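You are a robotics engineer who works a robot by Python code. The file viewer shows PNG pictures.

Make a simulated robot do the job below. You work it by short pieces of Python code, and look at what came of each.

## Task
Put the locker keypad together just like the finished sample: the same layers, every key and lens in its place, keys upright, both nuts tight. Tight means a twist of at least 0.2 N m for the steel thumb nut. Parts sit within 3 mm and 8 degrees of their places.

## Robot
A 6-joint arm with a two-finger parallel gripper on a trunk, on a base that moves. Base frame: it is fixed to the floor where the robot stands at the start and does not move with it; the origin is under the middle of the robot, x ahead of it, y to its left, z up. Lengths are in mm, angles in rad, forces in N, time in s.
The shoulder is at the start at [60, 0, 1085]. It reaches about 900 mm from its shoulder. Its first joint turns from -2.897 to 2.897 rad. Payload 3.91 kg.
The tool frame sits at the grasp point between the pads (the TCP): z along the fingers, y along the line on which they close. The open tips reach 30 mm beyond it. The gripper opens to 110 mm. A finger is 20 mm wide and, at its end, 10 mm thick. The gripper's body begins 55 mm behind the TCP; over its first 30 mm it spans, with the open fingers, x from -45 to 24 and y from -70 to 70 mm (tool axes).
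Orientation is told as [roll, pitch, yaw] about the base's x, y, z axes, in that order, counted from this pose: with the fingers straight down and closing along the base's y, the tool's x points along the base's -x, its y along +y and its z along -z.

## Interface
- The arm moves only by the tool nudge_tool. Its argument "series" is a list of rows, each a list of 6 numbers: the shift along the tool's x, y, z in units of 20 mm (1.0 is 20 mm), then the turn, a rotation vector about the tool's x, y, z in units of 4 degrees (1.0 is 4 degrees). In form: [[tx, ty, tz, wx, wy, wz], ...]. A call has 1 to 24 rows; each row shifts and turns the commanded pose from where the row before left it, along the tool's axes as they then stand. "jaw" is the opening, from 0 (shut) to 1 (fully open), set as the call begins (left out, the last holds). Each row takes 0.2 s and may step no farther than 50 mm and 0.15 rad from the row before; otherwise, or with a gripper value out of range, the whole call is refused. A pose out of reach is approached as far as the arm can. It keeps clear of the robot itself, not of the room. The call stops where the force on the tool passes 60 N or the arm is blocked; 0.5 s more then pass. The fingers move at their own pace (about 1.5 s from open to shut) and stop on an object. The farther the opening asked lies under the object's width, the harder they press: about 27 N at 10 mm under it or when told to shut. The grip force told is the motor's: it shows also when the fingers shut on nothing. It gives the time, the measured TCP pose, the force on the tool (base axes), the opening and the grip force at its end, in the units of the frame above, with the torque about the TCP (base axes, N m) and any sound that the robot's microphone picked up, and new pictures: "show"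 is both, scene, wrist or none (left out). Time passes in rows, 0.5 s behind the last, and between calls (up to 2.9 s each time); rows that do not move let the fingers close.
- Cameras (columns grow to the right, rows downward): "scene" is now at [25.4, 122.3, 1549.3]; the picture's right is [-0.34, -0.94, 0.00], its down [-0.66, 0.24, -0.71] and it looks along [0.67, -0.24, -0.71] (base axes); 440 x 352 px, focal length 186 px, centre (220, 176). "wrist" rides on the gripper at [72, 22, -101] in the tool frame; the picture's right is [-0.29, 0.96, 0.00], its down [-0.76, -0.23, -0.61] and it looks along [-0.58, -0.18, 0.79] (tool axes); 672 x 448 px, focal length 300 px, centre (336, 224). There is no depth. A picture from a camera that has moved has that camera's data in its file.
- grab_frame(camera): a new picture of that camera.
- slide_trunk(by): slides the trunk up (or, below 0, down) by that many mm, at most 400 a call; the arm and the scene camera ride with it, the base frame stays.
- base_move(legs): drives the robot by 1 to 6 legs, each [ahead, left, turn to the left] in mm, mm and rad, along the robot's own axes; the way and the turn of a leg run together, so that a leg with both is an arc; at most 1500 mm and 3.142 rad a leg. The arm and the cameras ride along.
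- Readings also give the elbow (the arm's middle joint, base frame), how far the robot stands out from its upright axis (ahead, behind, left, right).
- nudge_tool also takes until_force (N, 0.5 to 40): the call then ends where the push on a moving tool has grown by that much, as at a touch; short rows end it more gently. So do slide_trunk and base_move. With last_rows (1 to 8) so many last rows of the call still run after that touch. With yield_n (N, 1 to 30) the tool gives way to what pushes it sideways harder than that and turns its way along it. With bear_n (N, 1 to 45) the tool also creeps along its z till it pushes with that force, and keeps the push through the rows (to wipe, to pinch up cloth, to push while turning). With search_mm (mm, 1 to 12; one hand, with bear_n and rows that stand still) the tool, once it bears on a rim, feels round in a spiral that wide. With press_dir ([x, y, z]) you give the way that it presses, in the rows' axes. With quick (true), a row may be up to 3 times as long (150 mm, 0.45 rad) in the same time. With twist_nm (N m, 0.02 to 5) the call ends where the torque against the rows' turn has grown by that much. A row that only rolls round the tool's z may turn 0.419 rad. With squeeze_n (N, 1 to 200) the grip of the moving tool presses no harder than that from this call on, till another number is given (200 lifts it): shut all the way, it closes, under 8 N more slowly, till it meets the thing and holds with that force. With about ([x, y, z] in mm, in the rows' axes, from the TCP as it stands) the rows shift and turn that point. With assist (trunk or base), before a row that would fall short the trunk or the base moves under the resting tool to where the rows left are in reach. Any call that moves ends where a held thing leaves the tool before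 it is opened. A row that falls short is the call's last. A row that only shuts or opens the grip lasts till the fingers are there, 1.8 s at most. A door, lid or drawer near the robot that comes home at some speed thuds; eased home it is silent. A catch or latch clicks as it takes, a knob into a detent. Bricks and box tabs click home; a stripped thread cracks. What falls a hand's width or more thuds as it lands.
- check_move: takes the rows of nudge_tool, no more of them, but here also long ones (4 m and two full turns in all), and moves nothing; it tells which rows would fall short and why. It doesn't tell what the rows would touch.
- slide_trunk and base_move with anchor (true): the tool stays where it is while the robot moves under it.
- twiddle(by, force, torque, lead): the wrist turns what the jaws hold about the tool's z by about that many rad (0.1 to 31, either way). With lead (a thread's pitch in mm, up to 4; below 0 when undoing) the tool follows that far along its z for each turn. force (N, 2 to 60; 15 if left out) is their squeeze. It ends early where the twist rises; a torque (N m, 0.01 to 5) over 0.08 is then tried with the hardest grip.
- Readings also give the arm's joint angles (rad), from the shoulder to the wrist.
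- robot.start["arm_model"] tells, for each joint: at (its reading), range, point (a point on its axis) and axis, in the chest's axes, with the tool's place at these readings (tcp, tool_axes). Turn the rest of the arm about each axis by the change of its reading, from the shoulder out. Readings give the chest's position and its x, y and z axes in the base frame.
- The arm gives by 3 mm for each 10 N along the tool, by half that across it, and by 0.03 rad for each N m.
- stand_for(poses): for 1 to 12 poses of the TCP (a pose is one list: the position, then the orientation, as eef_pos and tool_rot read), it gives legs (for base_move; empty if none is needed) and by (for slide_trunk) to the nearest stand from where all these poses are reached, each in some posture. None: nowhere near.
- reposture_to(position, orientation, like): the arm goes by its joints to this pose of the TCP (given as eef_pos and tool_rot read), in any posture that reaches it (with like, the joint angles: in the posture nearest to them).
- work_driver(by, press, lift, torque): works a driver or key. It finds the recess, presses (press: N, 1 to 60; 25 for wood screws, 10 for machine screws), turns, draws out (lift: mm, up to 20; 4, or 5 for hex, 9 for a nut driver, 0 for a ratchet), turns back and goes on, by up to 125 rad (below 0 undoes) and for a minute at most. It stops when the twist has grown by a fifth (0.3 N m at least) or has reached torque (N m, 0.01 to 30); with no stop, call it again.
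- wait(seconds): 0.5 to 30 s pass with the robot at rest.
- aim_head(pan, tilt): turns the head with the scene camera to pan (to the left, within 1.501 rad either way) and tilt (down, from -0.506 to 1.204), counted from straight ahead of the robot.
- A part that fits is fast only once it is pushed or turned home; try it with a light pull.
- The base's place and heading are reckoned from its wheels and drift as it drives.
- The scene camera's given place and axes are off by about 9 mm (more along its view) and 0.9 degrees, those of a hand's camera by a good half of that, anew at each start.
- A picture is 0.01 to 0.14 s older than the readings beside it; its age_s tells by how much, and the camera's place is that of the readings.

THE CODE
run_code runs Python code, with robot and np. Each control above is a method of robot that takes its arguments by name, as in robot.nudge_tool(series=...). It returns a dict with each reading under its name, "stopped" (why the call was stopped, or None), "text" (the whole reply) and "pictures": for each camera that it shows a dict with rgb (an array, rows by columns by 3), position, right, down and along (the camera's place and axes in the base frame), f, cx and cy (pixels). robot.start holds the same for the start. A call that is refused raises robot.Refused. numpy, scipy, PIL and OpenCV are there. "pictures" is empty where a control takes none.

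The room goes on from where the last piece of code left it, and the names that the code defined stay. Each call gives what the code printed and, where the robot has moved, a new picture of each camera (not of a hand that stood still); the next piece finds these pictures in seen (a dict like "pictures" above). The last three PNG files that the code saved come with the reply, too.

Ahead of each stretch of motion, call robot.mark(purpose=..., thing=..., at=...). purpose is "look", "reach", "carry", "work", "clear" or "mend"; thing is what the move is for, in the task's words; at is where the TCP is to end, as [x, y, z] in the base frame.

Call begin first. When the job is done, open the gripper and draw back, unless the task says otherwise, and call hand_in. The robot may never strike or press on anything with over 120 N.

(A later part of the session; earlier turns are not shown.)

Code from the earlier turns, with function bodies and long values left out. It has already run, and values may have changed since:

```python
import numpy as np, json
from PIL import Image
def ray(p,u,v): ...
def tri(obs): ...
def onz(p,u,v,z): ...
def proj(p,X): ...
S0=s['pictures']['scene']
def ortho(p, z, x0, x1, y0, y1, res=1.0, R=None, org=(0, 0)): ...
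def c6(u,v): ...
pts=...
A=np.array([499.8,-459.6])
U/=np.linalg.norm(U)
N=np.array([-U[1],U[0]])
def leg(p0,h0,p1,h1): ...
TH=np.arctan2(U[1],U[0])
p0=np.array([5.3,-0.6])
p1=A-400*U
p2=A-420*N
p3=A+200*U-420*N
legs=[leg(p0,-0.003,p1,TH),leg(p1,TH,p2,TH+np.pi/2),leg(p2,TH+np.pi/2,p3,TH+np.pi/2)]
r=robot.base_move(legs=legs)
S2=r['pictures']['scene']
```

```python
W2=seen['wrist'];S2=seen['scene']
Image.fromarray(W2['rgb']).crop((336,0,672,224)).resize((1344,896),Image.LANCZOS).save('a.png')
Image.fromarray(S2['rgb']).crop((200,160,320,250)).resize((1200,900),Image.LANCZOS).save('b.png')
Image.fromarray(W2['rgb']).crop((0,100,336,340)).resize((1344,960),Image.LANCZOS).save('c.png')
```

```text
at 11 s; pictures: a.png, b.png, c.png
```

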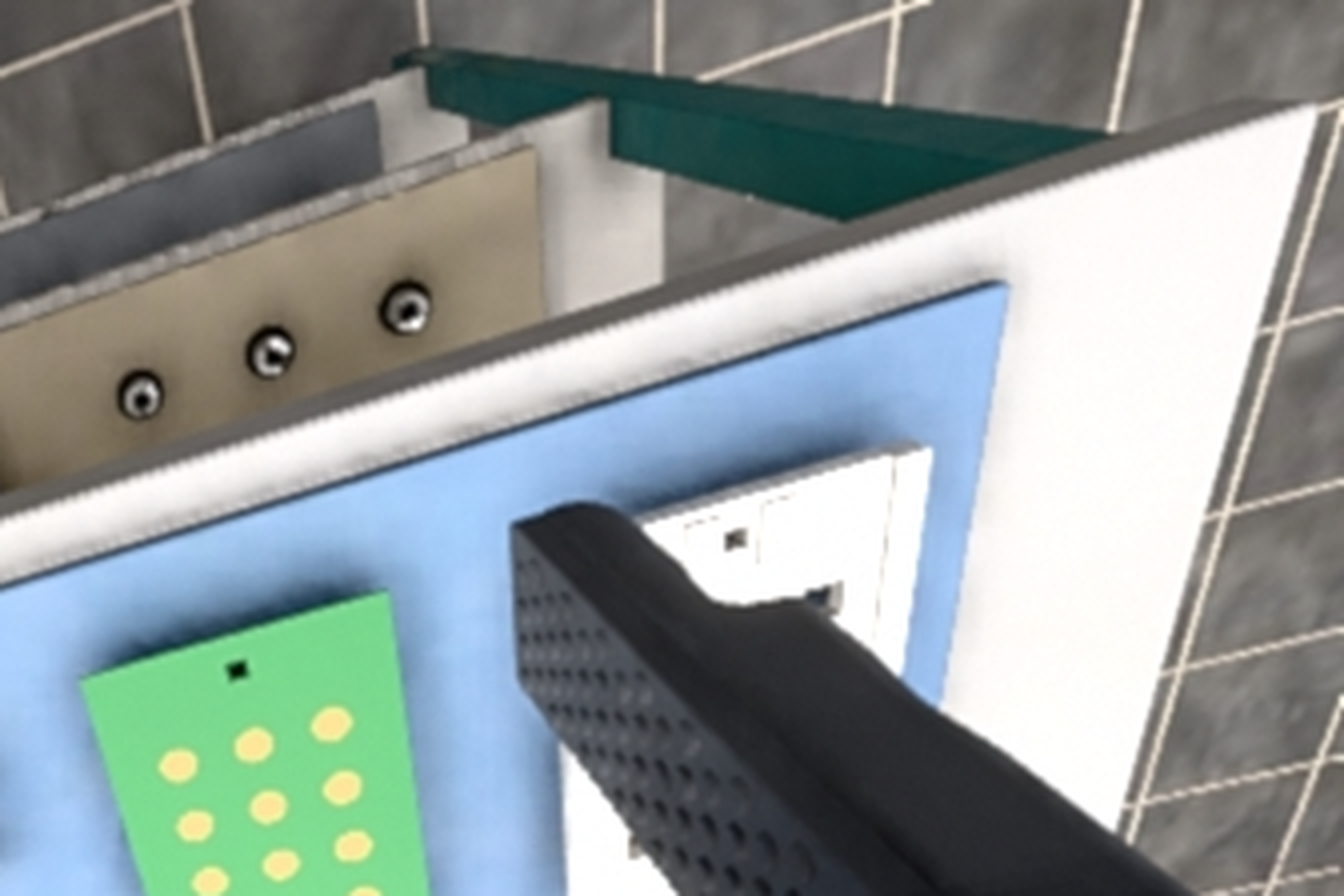

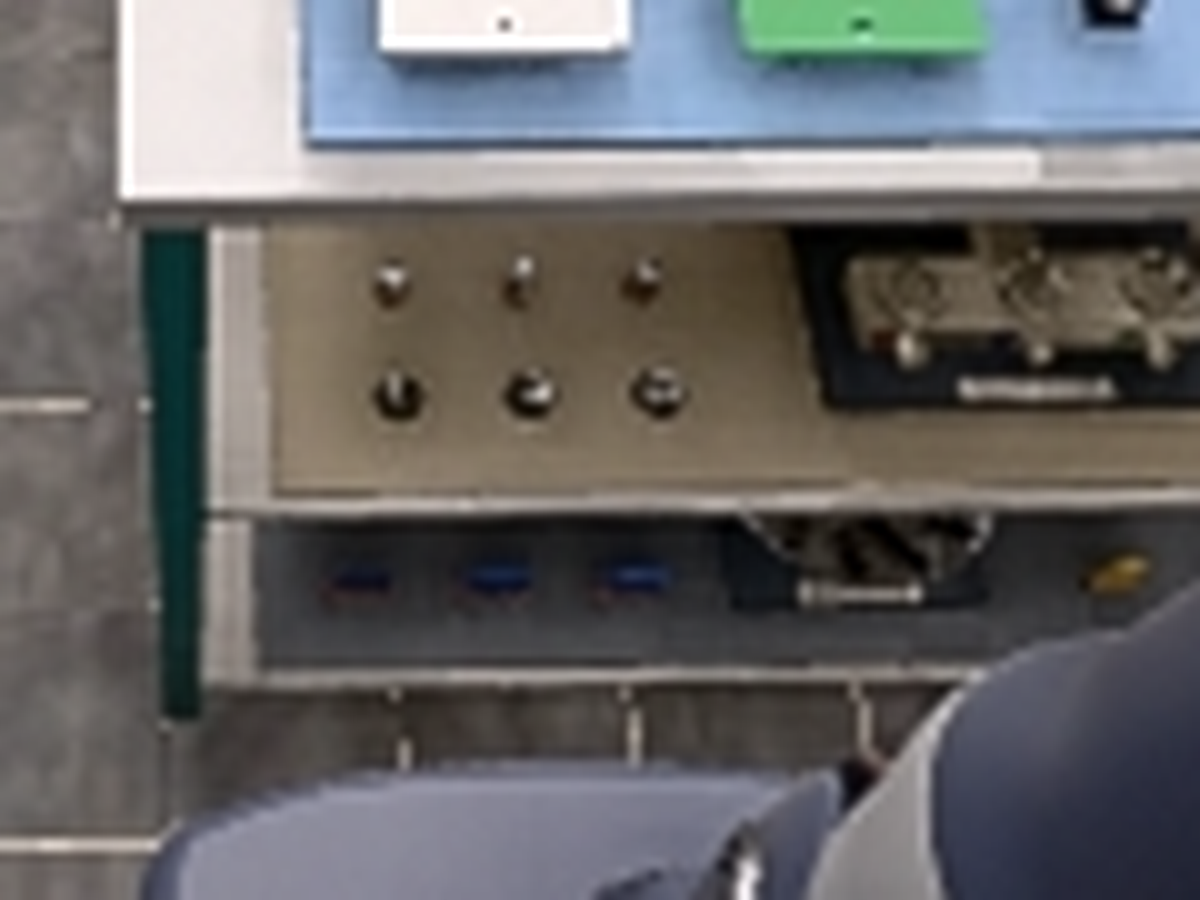

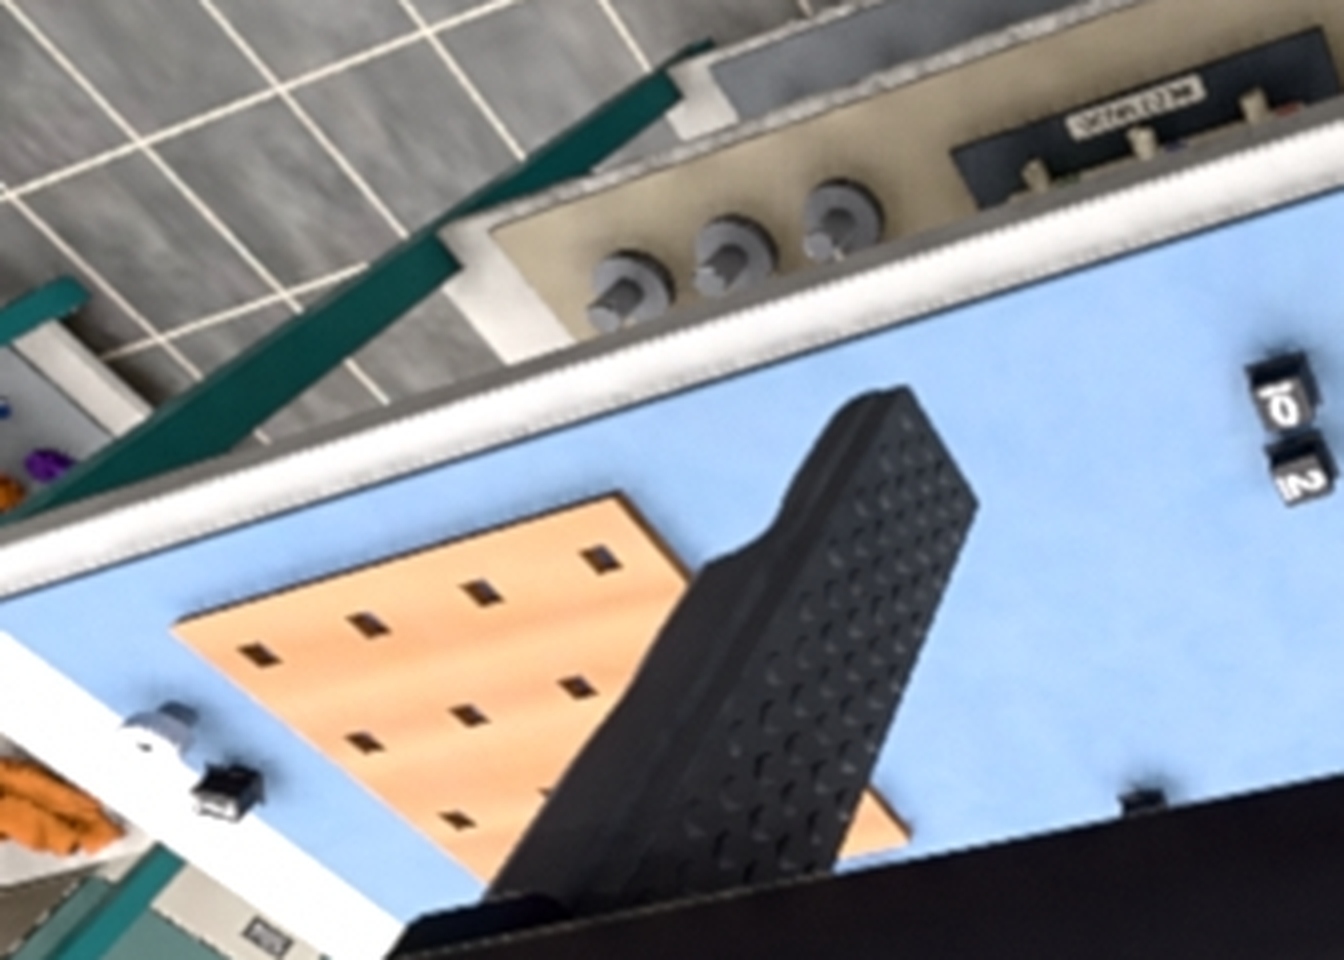

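```python
F=dict(corner=((665,26),(212,180)),mat=((587.5,71.2),(230.8,174.2)),mid=((469.7,36.7),(227.3,209.2)),low=((429.7,25),(225.5,226.7)),pcbhole=((395.2,167.2),(286.1,162.5)),foot=((434.7,14.2),(220,232)))
def ti(P): return np.array([(P[:2]-A)@U,(P[:2]-A)@N,*P[2:]])
for n,(w,sc) in F.items():
    X,e=tri([(W2,*w),(S2,*sc)]);print(n,X,ti(X),np.round(e,1))
print('edge wrist',[ti(onz(W2,u,v,873)) for u,v in[(665,26),(336,134),(0,245)]])
print('edge scene',[ti(onz(S2,u,v,873)) for u,v in[(212,180),(320,179.3),(378,178.3)]])
print('foot',ti(onz(W2,434.7,14.2,0)),ti(onz(S2,220,232,0)),ti(onz(W2,178,111,0)))
print('cam',ti(W2['position']),ti(S2['position']))
```

```text
corner [ 514.4 -458.9  869.2] [ 14.5  -2.1 869.2] [2.2 2.2]
mat [ 587.3 -423.3  881.6] [ 92.9  18.7 881.6] [2.7 2.7]
mid [ 584.9 -420.   500.2] [ 91.2  22.3 500.2] [1.6 1.6]
low [ 583. -416.  150.] [ 90.1  26.6 150. ] [2.3 2.3]
pcbhole [ 803.7 -339.5  912.2] [321.4  58.8 912.2] [2.2 2.2]
foot [ 544.8 -435.6   51.3] [48.8 14.8 51.3] [2.2 2.2]
edge wrist [array([ 19.4,  -5.5, 873. ]), array([385.3,   9.4, 873. ]), array([981.6,  34.9, 873. ])]
edge scene [array([ 14.,  -2., 873.]), array([463.4,   4.8, 873. ]), array([707.1,  11.5, 873. ])]
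foot [37.6 19.   0. ] [47.6 31.3  0. ] [1070.8   54.8    0. ]
cam [ 344.6 -128.7 1252. ] [  49.6 -403.3 1531. ]
at 11 s; pictures: none, as the robot has not moved
```

```python
fr=[robot.grab_frame(camera='scene')['pictures']['scene'] for i in range(4)]
av=np.mean([f['rgb'].astype(float) for f in fr],0).astype(np.uint8)
Image.fromarray(av).crop((225,85,365,175)).resize((1400,900),Image.BICUBIC).save('a.png')
Image.fromarray(S0['rgb']).crop((135,105,205,175)).resize((1050,1050),Image.BICUBIC).save('b.png')
```

```text
at 11 s; pictures: a.png, b.png
```

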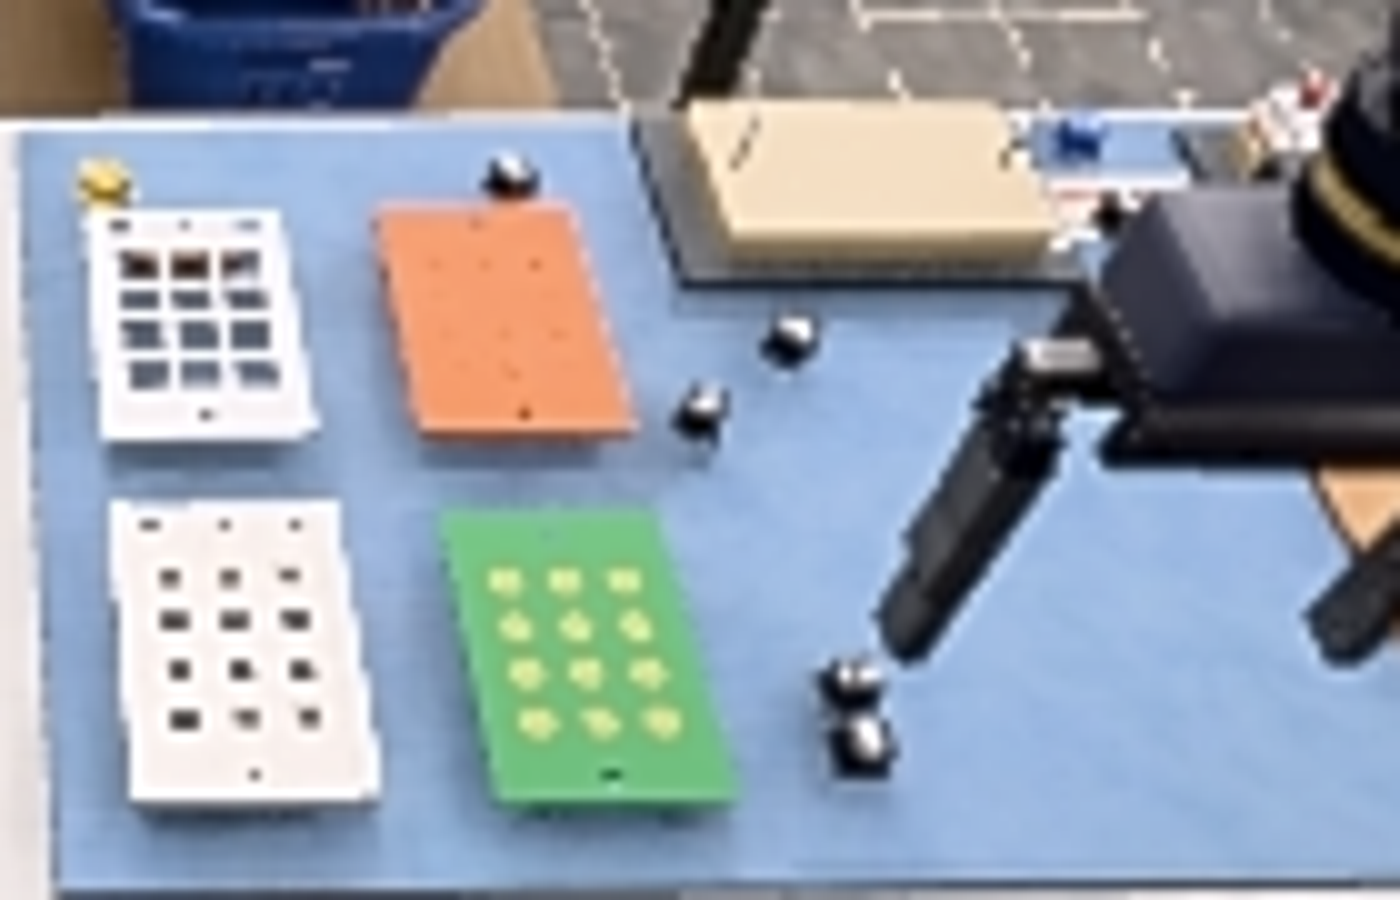

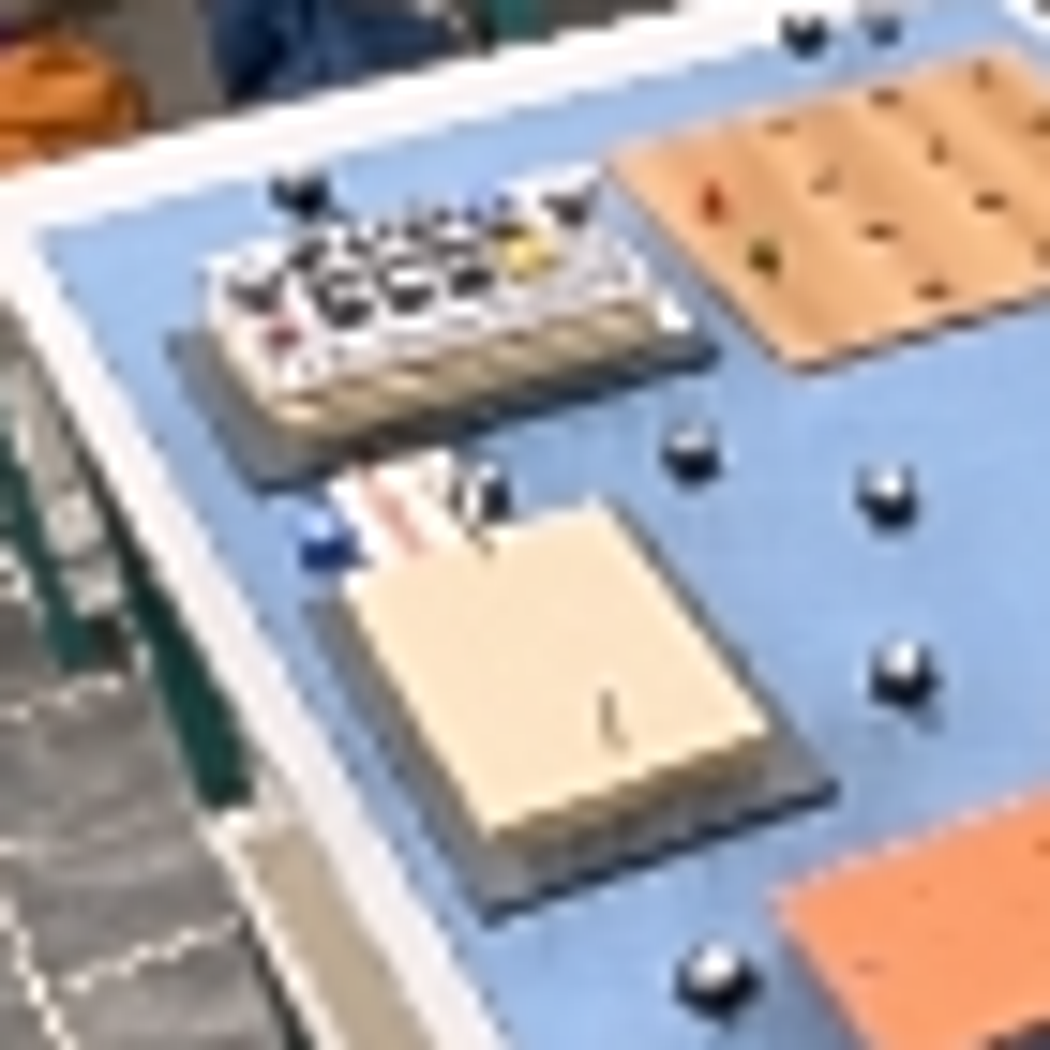

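```python
a2=lambda u,v:(225+u/10,85+v/10); a0=lambda u,v:(135+u/15,105+v/15)
F=dict(post1=((735,168),(622,748)),post2=((1008,165),(490,548)),shellNR=((733,236),(772,725)),shellNL=((690,100),(485,830)),plateNR=((682,287),(838,790)),key=((510,178),(718,980)),blue=((1078,140),(325,540)))
for n,(p,q) in F.items():
    X,e=tri([(S2,*a2(*p)),(S0,*a0(*q))]);print(n,X,ti(X),np.round(e,1))
print(tri([(S2,212,180),(S0,296.7,180.8)]))
```

```text
post1 [858.3  74.5 917.5] [455.4 454.3 917.5] [2.3 2.3]
post2 [997.  100.4 921. ] [596.5 452.8 921. ] [2.4 2.4]
shellNR [856.5  20.  915.4] [443.  401.2 915.4] [2.7 2.7]
shellNL [834.3 129.1 915.9] [442.4 512.5 915.9] [4.6 4.6]
plateNR [837.5   2.3 894.4] [420.9 387.5 894.4] [2.9 2.9]
key [745.1  66.1 900.1] [342.7 468.  900.1] [3.3 3.3]
blue [1049.4  161.2  903.4] [659.7 502.3 903.4] [0.5 0.5]
(array([ 508.2, -460.4,  869.4]), [6.18967077570837, 6.189670775708574])
at 11 s; pictures: none, as the robot has not moved
```

```python
from scipy.spatial.transform import Rotation as Ro, Slerp
R0=np.diag([-1.,1,-1])
def Rof(rpy): return Ro.from_euler('xyz',rpy).as_matrix()@R0
def rpyof(R): return Ro.from_matrix(R@R0).as_euler('xyz')
def tw(al,inn,z): return np.array([*(A+U*al+N*inn),z])
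last={}
def upd(r):
    last.clear();last.update(r);return r
def brief(r):
    P=np.array(r['eef_pos'])
    print('t',r['time'],'P',P,'T',ti(P),'rpy',r['tool_rot'],'F',r['wrist_force'],'M',r['ft_torque'],'gap',r['finger_gap'],r['finger_force'],'stop',r['stopped'],'q',r['joint angles'])
    known=('time','eef_pos','tool_rot','wrist_force','ft_torque','finger_gap','finger_force','joint angles','elbow','trunk travel','robot x','stands out','chest','head pan')
    for l in r['text'].split('\n'):
        if not l.startswith(known): print('  |',l)
x,y,h=r['robot x, y, heading'] if 'robot x, y, heading' in r else (781.7,-832.2,1.774)
x,y,h=781.7,-832.2,1.774
pS=A+526*U-288*N
robot.mark(purpose="reach",thing="keypad parts on the table",at=[*tw(690,70,1195)])
r=upd(robot.base_move(legs=[leg([x,y],h,pS,h+0.01)]));print(r['text'])
S3=r['pictures']['scene']
r=upd(robot.slide_trunk(by=45));brief(r)
```

```text
time: 13.8
eef_pos: [1157.2, -252.4, 1150.4]
tool_rot: [0.0, 0.0, 1.78]
wrist_force: [0.9, 0.0, -0.7]
ft_torque: [-0.04, 0.01, 0.02]
finger_gap: 110.1
finger_force: 0.0
joint angles: [0.503, 0.136, 0.0, 1.627, 0.0, 1.379, -0.503]
elbow: [1062.9, -563.0, 1451.5]
trunk travel left (down, up): [-525.0, 65.0]
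robot x, y, heading: [1068.7, -641.9, 1.782]
stands out: [414.0, 296.0, 296.0, 296.0]
chest position: [1067.9, -637.6, 1085.3]
chest axes: [[-0.2072, 0.9783, -0.0001], [-0.9783, -0.2072, -0.0004], [-0.0004, 0.0, 1.0]]
head pan, tilt: [-0.002, 1.002]
t 15.0 P [1155.6 -252.2 1195.4] T [ 683.6   76.1 1195.4] rpy [0.0, 0.0, 1.781] F [0.3, 0.2, -0.6] M [0.03, 0.04, -0.02] gap 110.1 0.0 stop None q [0.503, 0.136, 0.0, 1.623, 0.0, 1.382, -0.503]
at 15 s; pictures: scene, wrist
```

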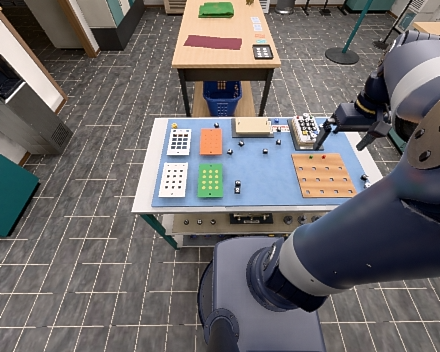

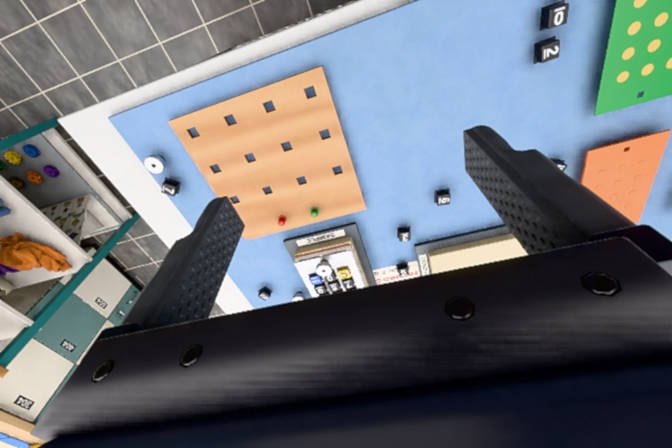

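```python
def grab(cam='wrist',n=3):
    fr=[robot.grab_frame(camera=cam)['pictures'][cam] for i in range(n)]
    p=dict(fr[-1]);p['rgb']=np.mean([f['rgb'].astype(float) for f in fr],0).round().astype(np.uint8);return p
def zoom(p,box,k,name,rot=False):
    im=Image.fromarray(p['rgb']).crop(box);im=im.resize((int(im.width*k),int(im.height*k)),Image.BICUBIC)
    if rot: im=im.rotate(180)
    im.save(name)
W3=grab();S4=grab('scene')
zoom(S4,(150,105,380,215),6,'a.png');zoom(W3,(240,180,480,310),6,'b.png');zoom(W3,(120,130,220,210),10,'c.png')
```

```text
at 15 s; pictures: a.png, b.png, c.png
```

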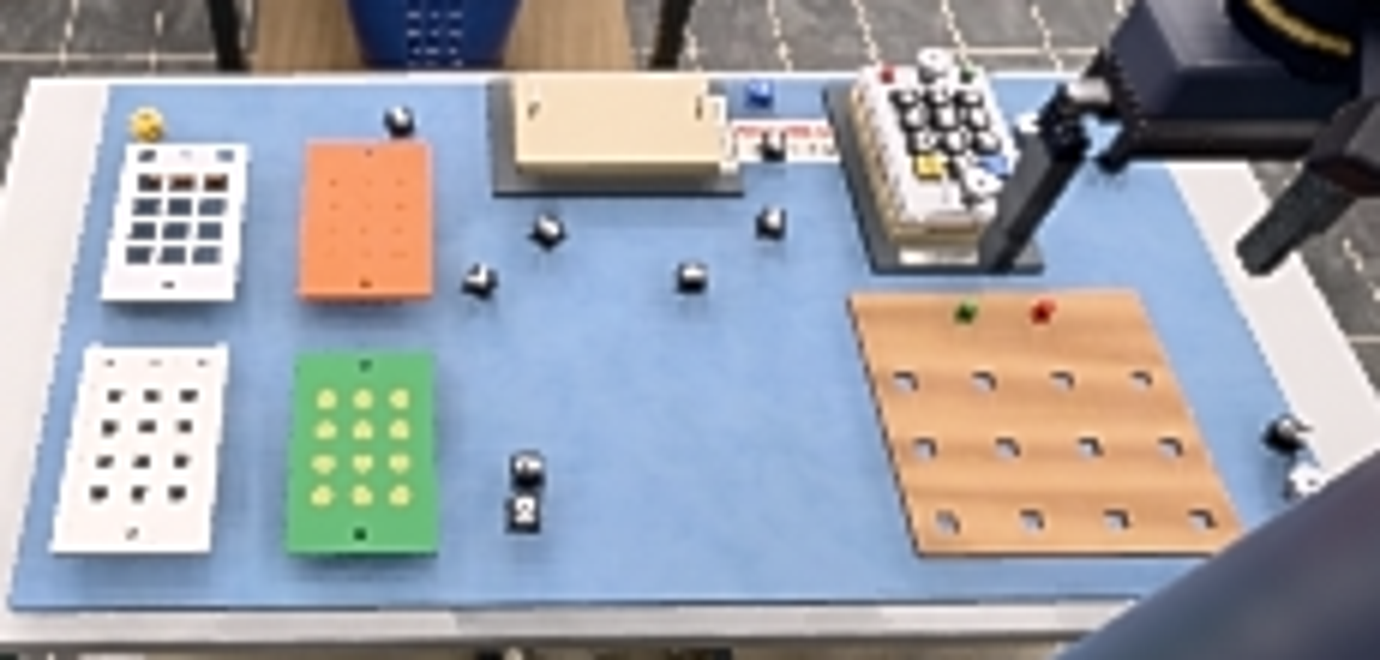

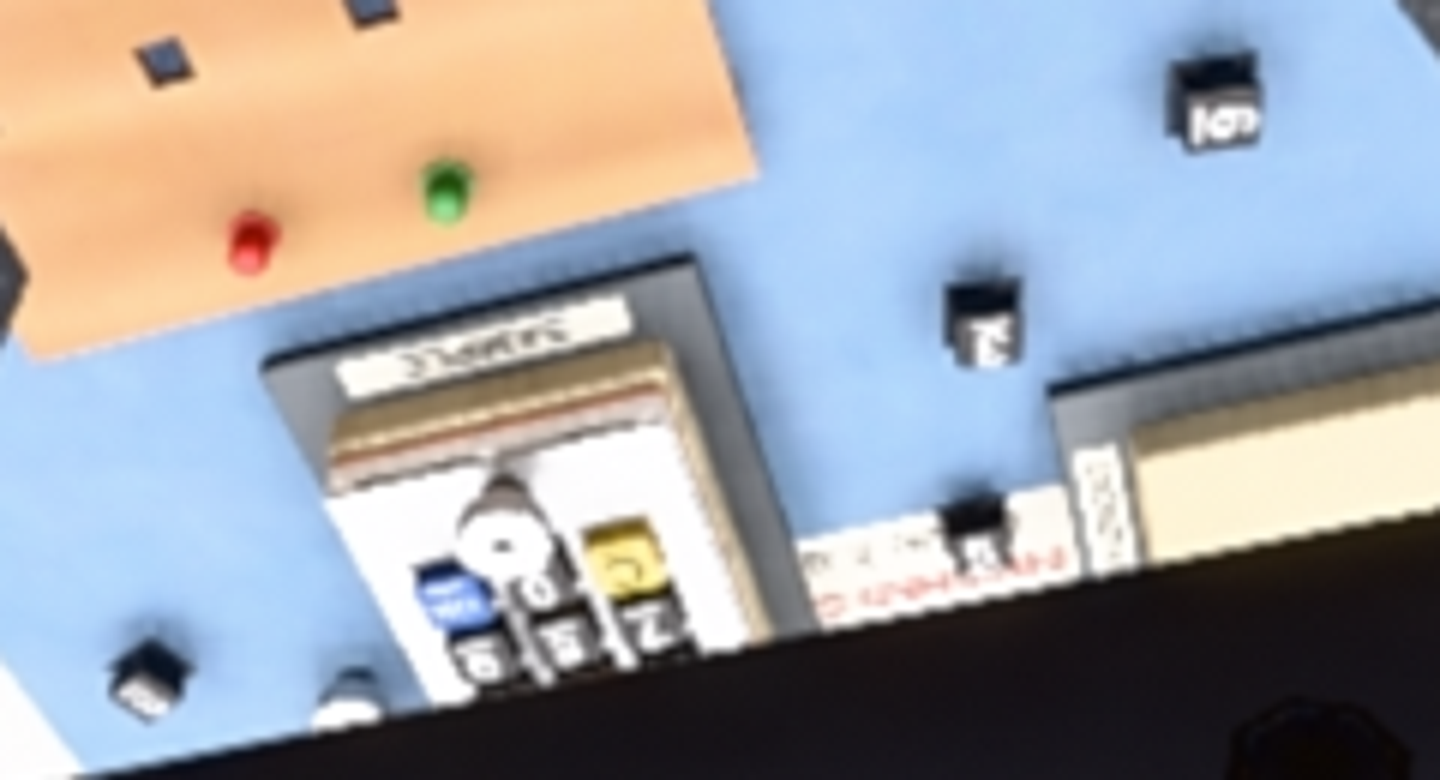

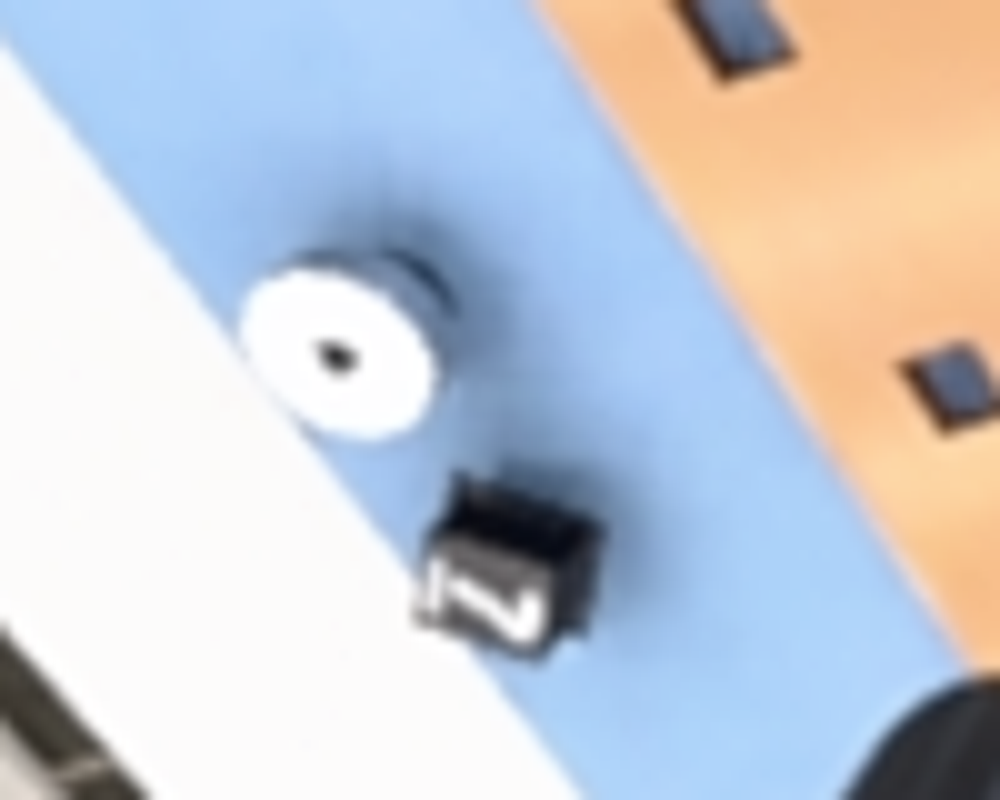

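```python
Y0=TH+np.pi/2
def Rt(psi=0,lean=0):
    # psi: yaw relative to facing the table; lean: about the tool's closing axis, >0 tips point to tool -x (outward)
    return Rof([0,0,Y0+psi])@Ro.from_rotvec([0,-lean,0]).as_matrix()
def cur(): return np.array(last['eef_pos'],float),Rof(last['tool_rot'])
def rows_from(poses,start=None):
    P,R=start if start is not None else cur();rows=[]
    for Q,Rq in poses:
        d=R.T@(Q-P)/20;w=np.degrees(Ro.from_matrix(R.T@Rq).as_rotvec())/4
        rows.append([float(x) for x in (*d,*w)]);P,R=Q,Rq
    return rows
def plan(wps,v=35,w=0.13,blend=30,start=None,ease=True,nmax=24):
    # wps: list of (P,R). corners are rounded; v mm/row, w rad/row at the most
    P0,Rs0=start if start is not None else cur()
    Ps=[P0]+[np.asarray(p,float) for p,_ in wps];Rs=[Rs0]+[r_ for _,r_ in wps]
    seg=[max(np.linalg.norm(Ps[i+1]-Ps[i])/v,Ro.from_matrix(Rs[i].T@Rs[i+1]).magnitude()/w,1e-3) for i in range(len(wps))]
    T=np.r_[0,np.cumsum(seg)];sl=Slerp(T,Ro.from_matrix(np.array(Rs)))
    def lin(t): return np.array([np.interp(t,T,[p[k] for p in Ps]) for k in range(3)])
    def pos(t):
        for i in range(1,len(Ps)-1):
            la=np.linalg.norm(Ps[i]-Ps[i-1]);lb=np.linalg.norm(Ps[i+1]-Ps[i])
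            if la<1e-3 or lb<1e-3: continue
            ta=seg[i-1]*min(0.5,blend/la);tb=seg[i]*min(0.5,blend/lb)
            if T[i]-ta<t<T[i]+tb:
                s_=(t-T[i]+ta)/(ta+tb);return (1-s_)**2*lin(T[i]-ta)+2*s_*(1-s_)*Ps[i]+s_**2*lin(T[i]+tb)
        return lin(t)
    n=int(np.ceil(T[-1]+(1.4 if ease and T[-1]>1 else 0)));n=max(n,1)
    wt=np.ones(n)
    if ease and n>=3: wt[0]=0.5;wt[-1]=0.3;wt[-2]=0.8
    ts=np.minimum(np.cumsum(wt)/wt.sum()*T[-1],T[-1])
    return [(pos(t),sl(t).as_matrix()) for t in ts]
def go(wps,jaw=None,v=35,w=0.13,blend=30,check=True,quiet=False,start=None,**kw):
    ps=plan(wps,v,w,blend,start=start);rows=rows_from(ps,start)
    if check and len(rows)<=24:
        c=robot.check_move(series=rows)
        if 'would fall short' in c['text'] and 'none' not in c['text'].split('\n')[0][:25]:
            raise RuntimeError(c['text'])
    if jaw is not None: kw['jaw']=float(jaw)/110
    for i in range(0,len(rows),24):
        r=upd(robot.nudge_tool(series=rows[i:i+24],**kw))
        if r['stopped']: break
    if not quiet: brief(r)
    return r
print(robot.check_move(series=rows_from(plan([(tw(810,260,1040),Rt(0))])))['text'])
robot.mark(purpose="look",thing="finished sample",at=[*tw(810,260,1040)])
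r=go([(tw(810,260,1040),Rt(0))])
W4=grab();zoom(W4,(180,60,520,320),4,'a.png',rot=True)
```

```text
every row is in reach
t 17.9 P [1245.5  -45.6 1039.9] T [ 811.9  261.3 1039.9] rpy [-0.003, 0.001, 1.761] F [-0.3, 0.4, -0.1] M [-0.01, 0.02, -0.05] gap 110.1 0.0 stop None q [0.548, 0.867, 0.0, 1.045, -0.003, 1.227, -0.531]
  | joints allow a turn about the tool's z of: [3.491, -2.443]
at 18 s; pictures: scene, wrist, a.png
```

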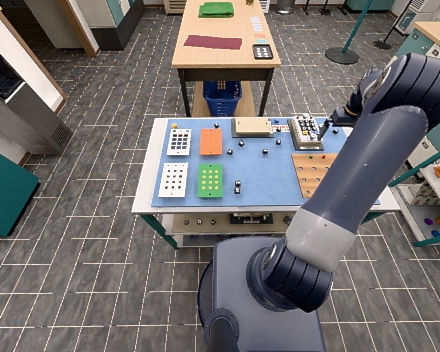

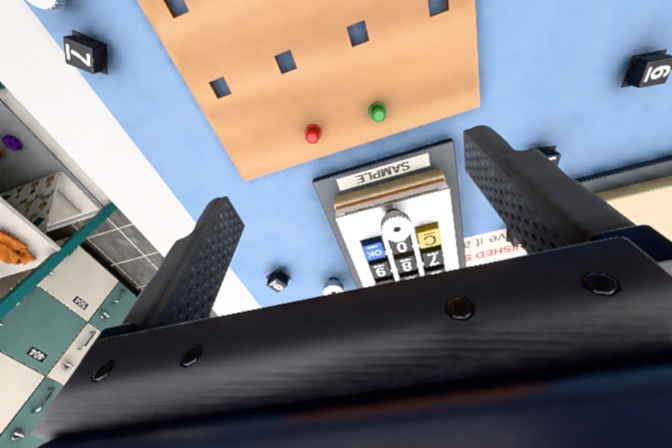

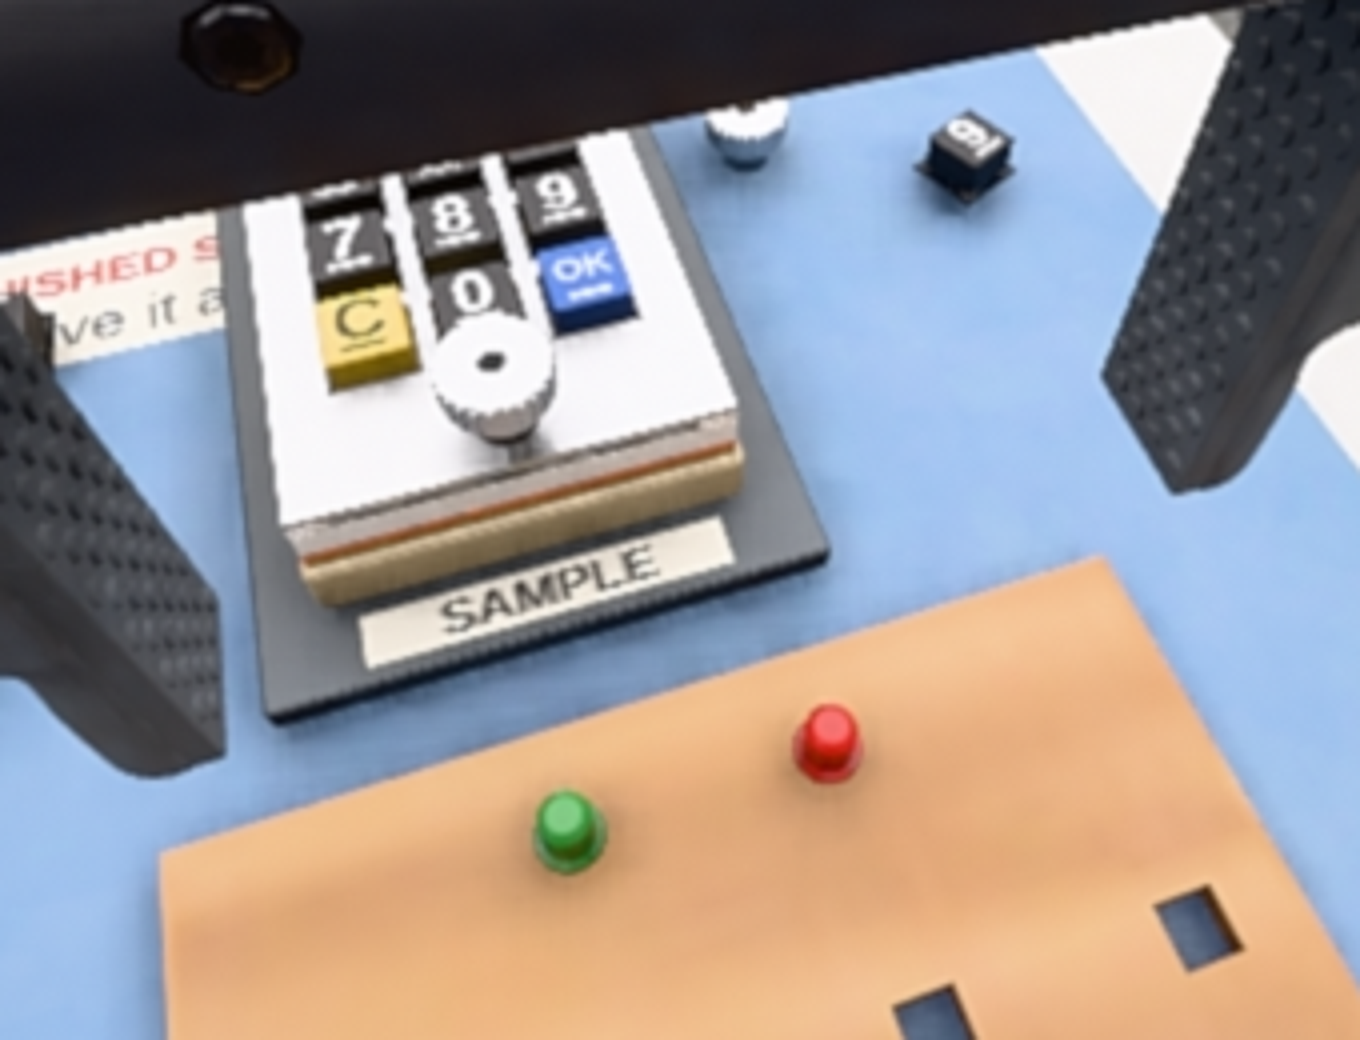

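```python
W4=grab(n=8);zoom(W4,(325,160,455,230),11,'a.png',rot=True)
im=W4['rgb']
for u in (350,380,420): print(u,[ (v,tuple(int(c) for c in im[v,u])) for v in range(int(186-(u-350)*0.24),int(214-(u-350)*0.24))])
```

```text
350 [(186, (240, 232, 220)), (187, (205, 200, 191)), (188, (120, 118, 115)), (189, (72, 74, 75)), (190, (72, 73, 75)), (191, (80, 77, 74)), (192, (98, 88, 75)), (193, (116, 102, 80)), (194, (122, 105, 78)), (195, (127, 109, 81)), (196, (131, 112, 83)), (197, (138, 118, 88)), (198, (145, 125, 94)), (199, (160, 139, 107)), (200, (187, 166, 133)), (201, (214, 192, 161)), (202, (207, 182, 150)), (203, (148, 114, 78)), (204, (132, 84, 48)), (205, (157, 108, 79)), (206, (191, 154, 136)), (207, (199, 176, 165)), (208, (196, 182, 172)), (209, (198, 186, 178)), (210, (192, 182, 174)), (211, (153, 144, 138)), (212, (128, 119, 114)), (213, (151, 143, 139))]
380 [(178, (226, 219, 210)), (179, (160, 155, 149)), (180, (81, 80, 79)), (181, (59, 60, 62)), (182, (58, 58, 59)), (183, (73, 68, 62)), (184, (100, 88, 72)), (185, (112, 97, 73)), (186, (115, 98, 71)), (187, (120, 102, 74)), (188, (124, 106, 77)), (189, (127, 109, 79)), (190, (138, 118, 87)), (191, (160, 139, 108)), (192, (184, 162, 130)), (193, (211, 189, 158)), (194, (188, 162, 130)), (195, (134, 96, 60)), (196, (130, 79, 44)), (197, (152, 104, 77)), (198, (177, 144, 129)), (199, (189, 170, 160)), (200, (190, 177, 168)), (201, (192, 180, 172)), (202, (188, 177, 169)), (203, (149, 139, 132)), (204, (126, 115, 108)), (205, (132, 122, 115))]
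420 [(169, (60, 60, 60)), (170, (52, 53, 55)), (171, (54, 52, 51)), (172, (72, 65, 56)), (173, (103, 91, 72)), (174, (112, 96, 71)), (175, (118, 101, 74)), (176, (123, 105, 77)), (177, (129, 110, 81)), (178, (133, 114, 84)), (179, (141, 120, 89)), (180, (162, 141, 109)), (181, (184, 162, 130)), (182, (209, 188, 156)), (183, (189, 166, 132)), (184, (136, 102, 64)), (185, (129, 80, 41)), (186, (151, 99, 69)), (187, (182, 142, 125)), (188, (192, 169, 159)), (189, (187, 174, 166)), (190, (186, 175, 168)), (191, (184, 174, 167)), (192, (161, 152, 144)), (193, (125, 117, 109)), (194, (137, 128, 120)), (195, (180, 173, 167)), (196, (246, 243, 242))]
at 18 s; pictures: a.png
```

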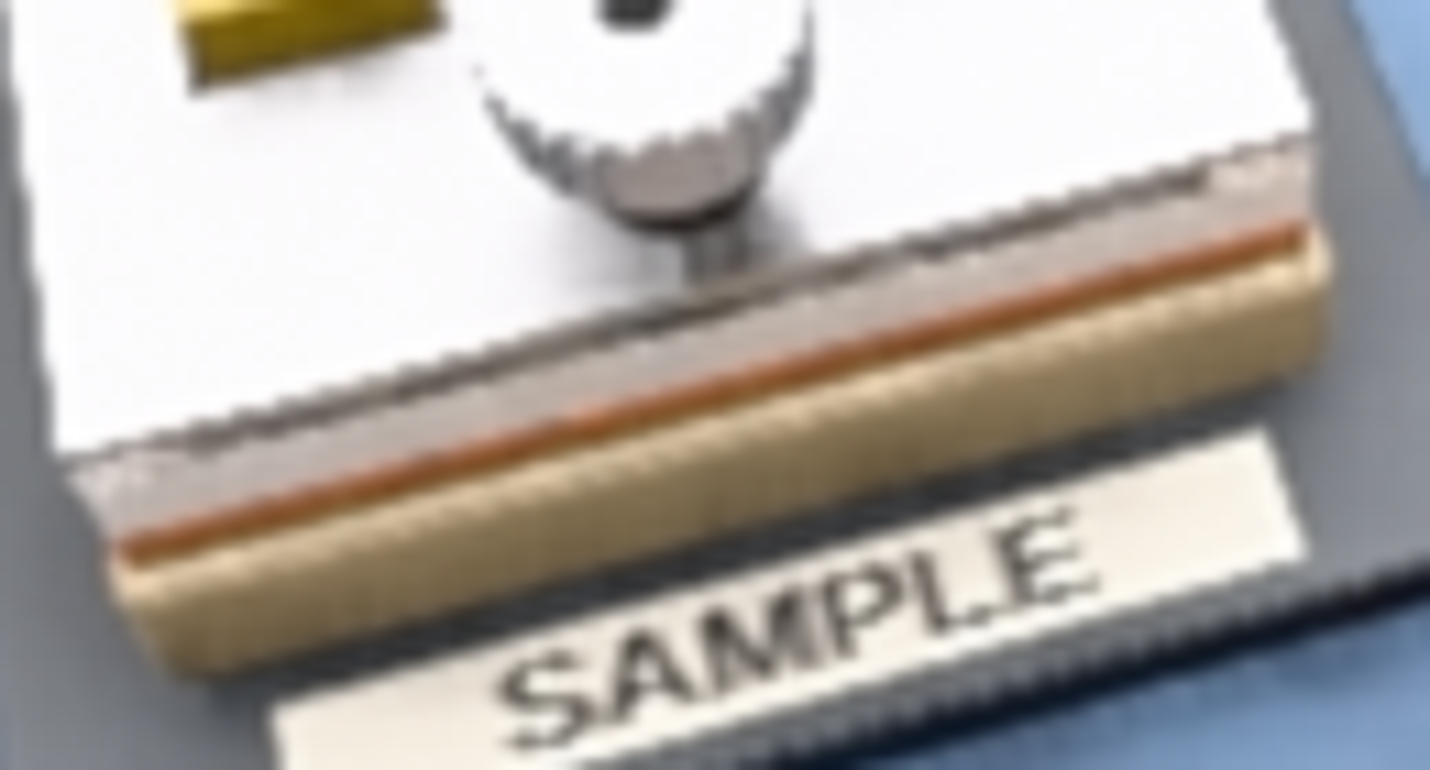

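```python
b3=lambda u,v:(240+u/6,180+v/6); b4=lambda u,v:(520-u/4,320-v/4)
F=dict(nuthole=((505,545),(491,362)),plateL=((693,258),(273,717)),plateR=((263,368),(829,550)),faceL=((668,420),(283,527)),faceR=((328,497),(737,408)),Ckey=((625,570),(362,325)),red=((250,255),(829,726)),wood=((757,175),(162,855)),key9=((148,695),(975,138)))
for n,(p,q) in F.items():
    X,e=tri([(W3,*b3(*p)),(W4,*b4(*q))]);print(n,ti(X),np.round(e,1))
Image.fromarray(ortho(S4,900,60,1060,0,560,0.7,R=TH,org=A)).rotate(-90,expand=True).save('a.png')
```

```text
nuthole [788.8 358.1 939.5] [0.8 0.8]
plateL [721.7 322.5 875. ] [0.5 0.5]
plateR [857.8 324.2 879.1] [0.6 0.6]
faceL [737.1 346.1 915.3] [1. 1.]
faceR [840.1 345.4 918.7] [0.8 0.8]
Ckey [761.7 388.4 928. ] [1.6 1.6]
red [841.6 278.7 886. ] [0.1 0.1]
wood [697.1 297.5 876.4] [0.8 0.8]
key9 [948.9 445.3 888.8] [1. 1.]
at 18 s; pictures: a.png
```

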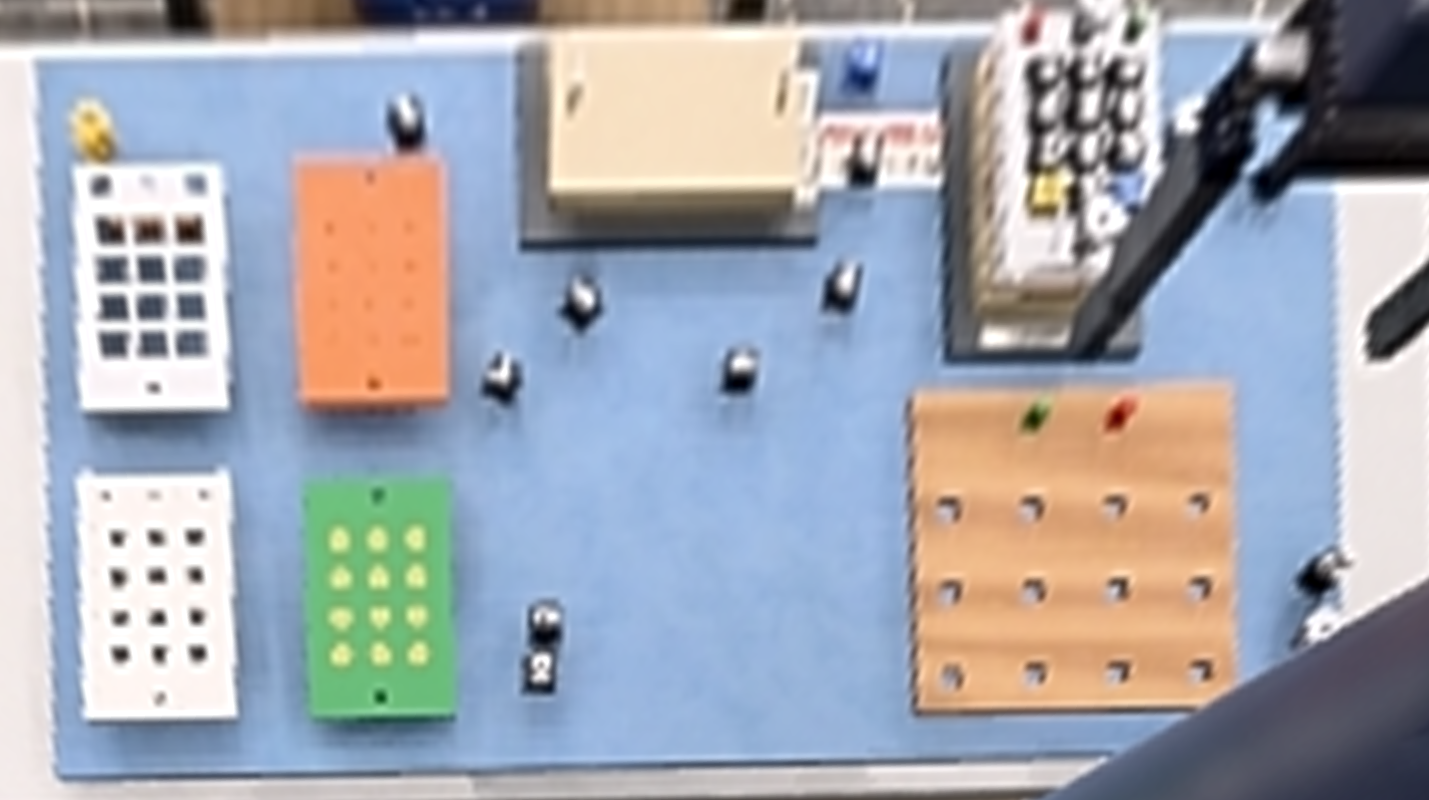

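```python
LOG=[]
def logp(name,p=None):
    LOG.append(dict(name=name,r=dict(last),p=p))
logp('W4',W4)
robot.mark(purpose="look",thing="finished sample",at=[*tw(728,422,980)])
r=go([(tw(750,380,1020),Rt(-1.1,0.2)),(tw(728,422,980),Rt(-np.pi/2,0.3))])
W5=grab(n=8);logp('W5',W5);zoom(W5,(170,70,520,320),4,'a.png',rot=True)
```

```text
t 21.2 P [1130.4   94.9  981.7] T [726.3 421.5 981.7] rpy [0.001, -0.3, 0.192] F [0.9, 0.3, -0.1] M [0.03, 0.05, 0.02] gap 110.1 0.2 stop None q [0.232, 1.264, 0.0, 0.487, -0.3, 1.335, 1.417]
  | joints allow a turn about the tool's z of: [1.571, -4.363]
at 21 s; pictures: scene, wrist, a.png
```

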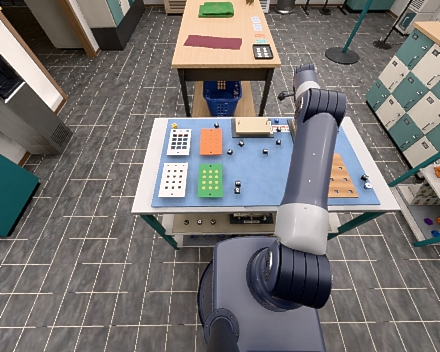

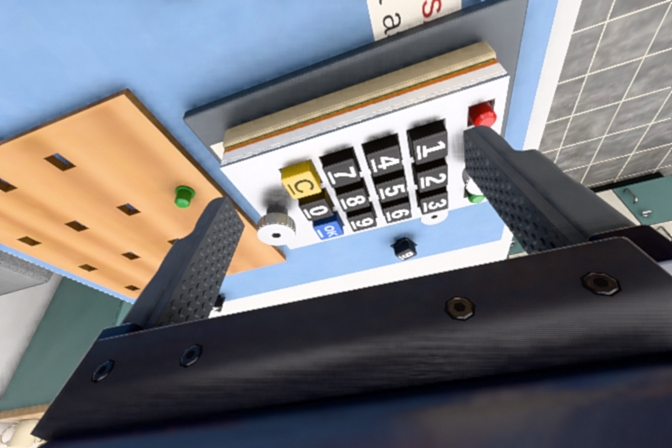

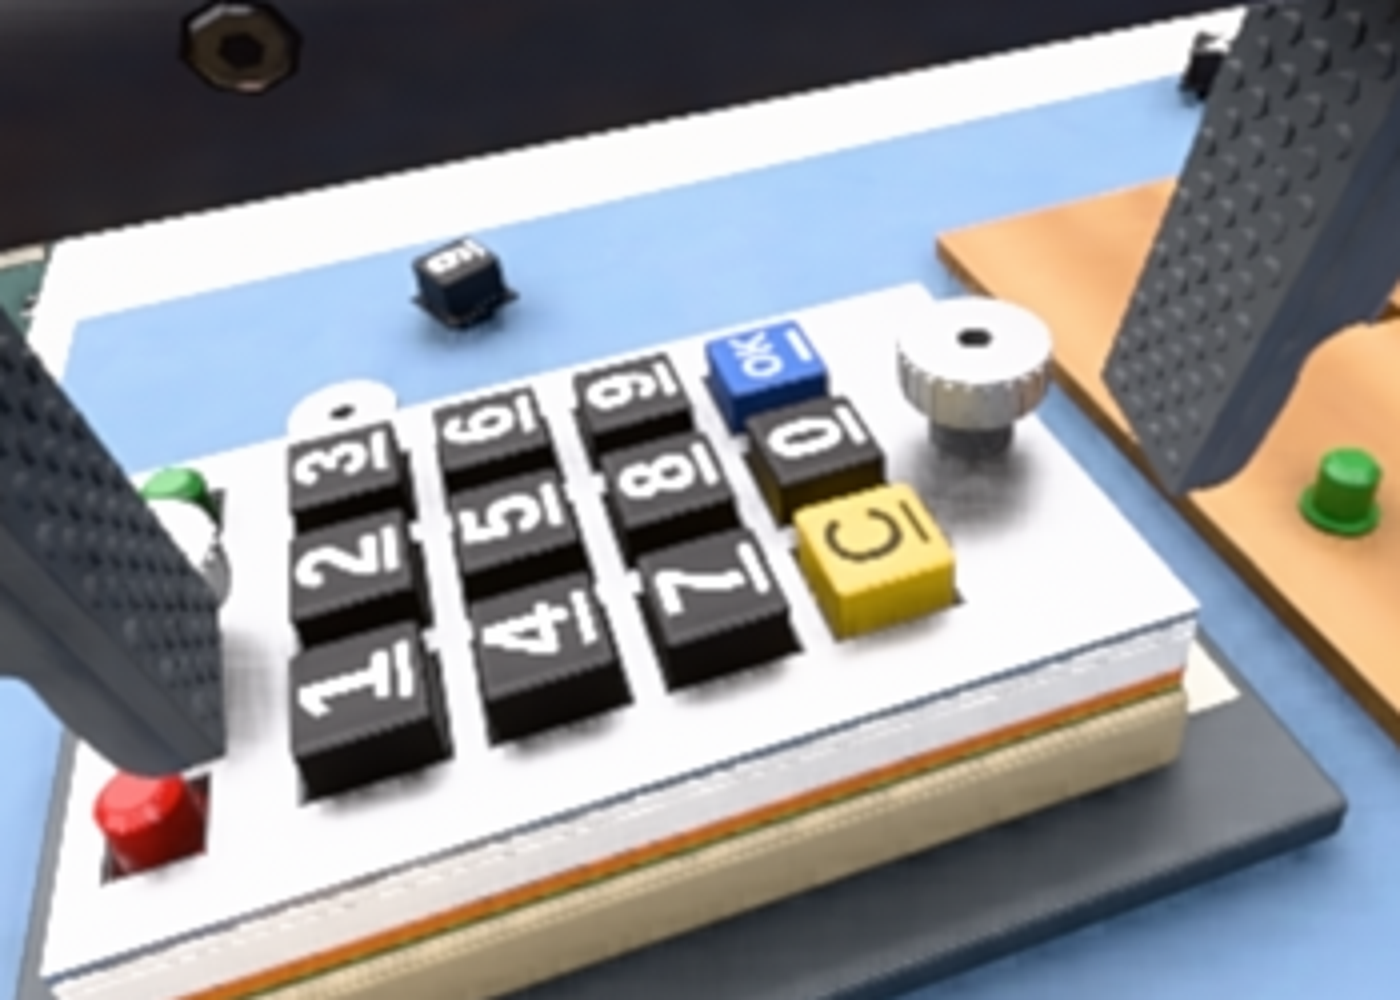

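```python
robot.mark(purpose="look",thing="keypad shell and its studs",at=[*tw(530,446,1005)])
r=go([(tw(640,440,1005),Rt(-0.8,0.1))])
W6=grab(n=5);logp('W6',W6);zoom(W6,(0,0,672,330),2,'a.png',rot=True)
r=go([(tw(530,446,1005),Rt(0,0))])
W7=grab(n=5);logp('W7',W7);zoom(W7,(0,0,672,330),2,'b.png',rot=True)
```

```text
t 23.1 P [1043.3   95.7 1004.5] T [ 641.   439.2 1004.5] rpy [0.003, -0.099, 0.974] F [1.2, 0.3, -0.9] M [-0.05, -0.01, -0.01] gap 110.1 0.1 stop None q [0.171, 1.204, 0.0, 0.51, -0.056, 1.344, 0.644]
  | joints allow a turn about the tool's z of: [2.269, -3.665]
t 25.2 P [ 933.3   79.7 1005.8] T [ 530.   444.9 1005.8] rpy [0.005, 0.0, 1.767] F [0.1, 0.1, -1.2] M [0.02, -0.01, -0.05] gap 110.1 0.1 stop None q [0.024, 1.26, 0.0, 0.391, 0.003, 1.489, -0.01]
  | joints allow a turn about the tool's z of: [2.967, -2.967]
at 25 s; pictures: scene, wrist, a.png, b.png
```

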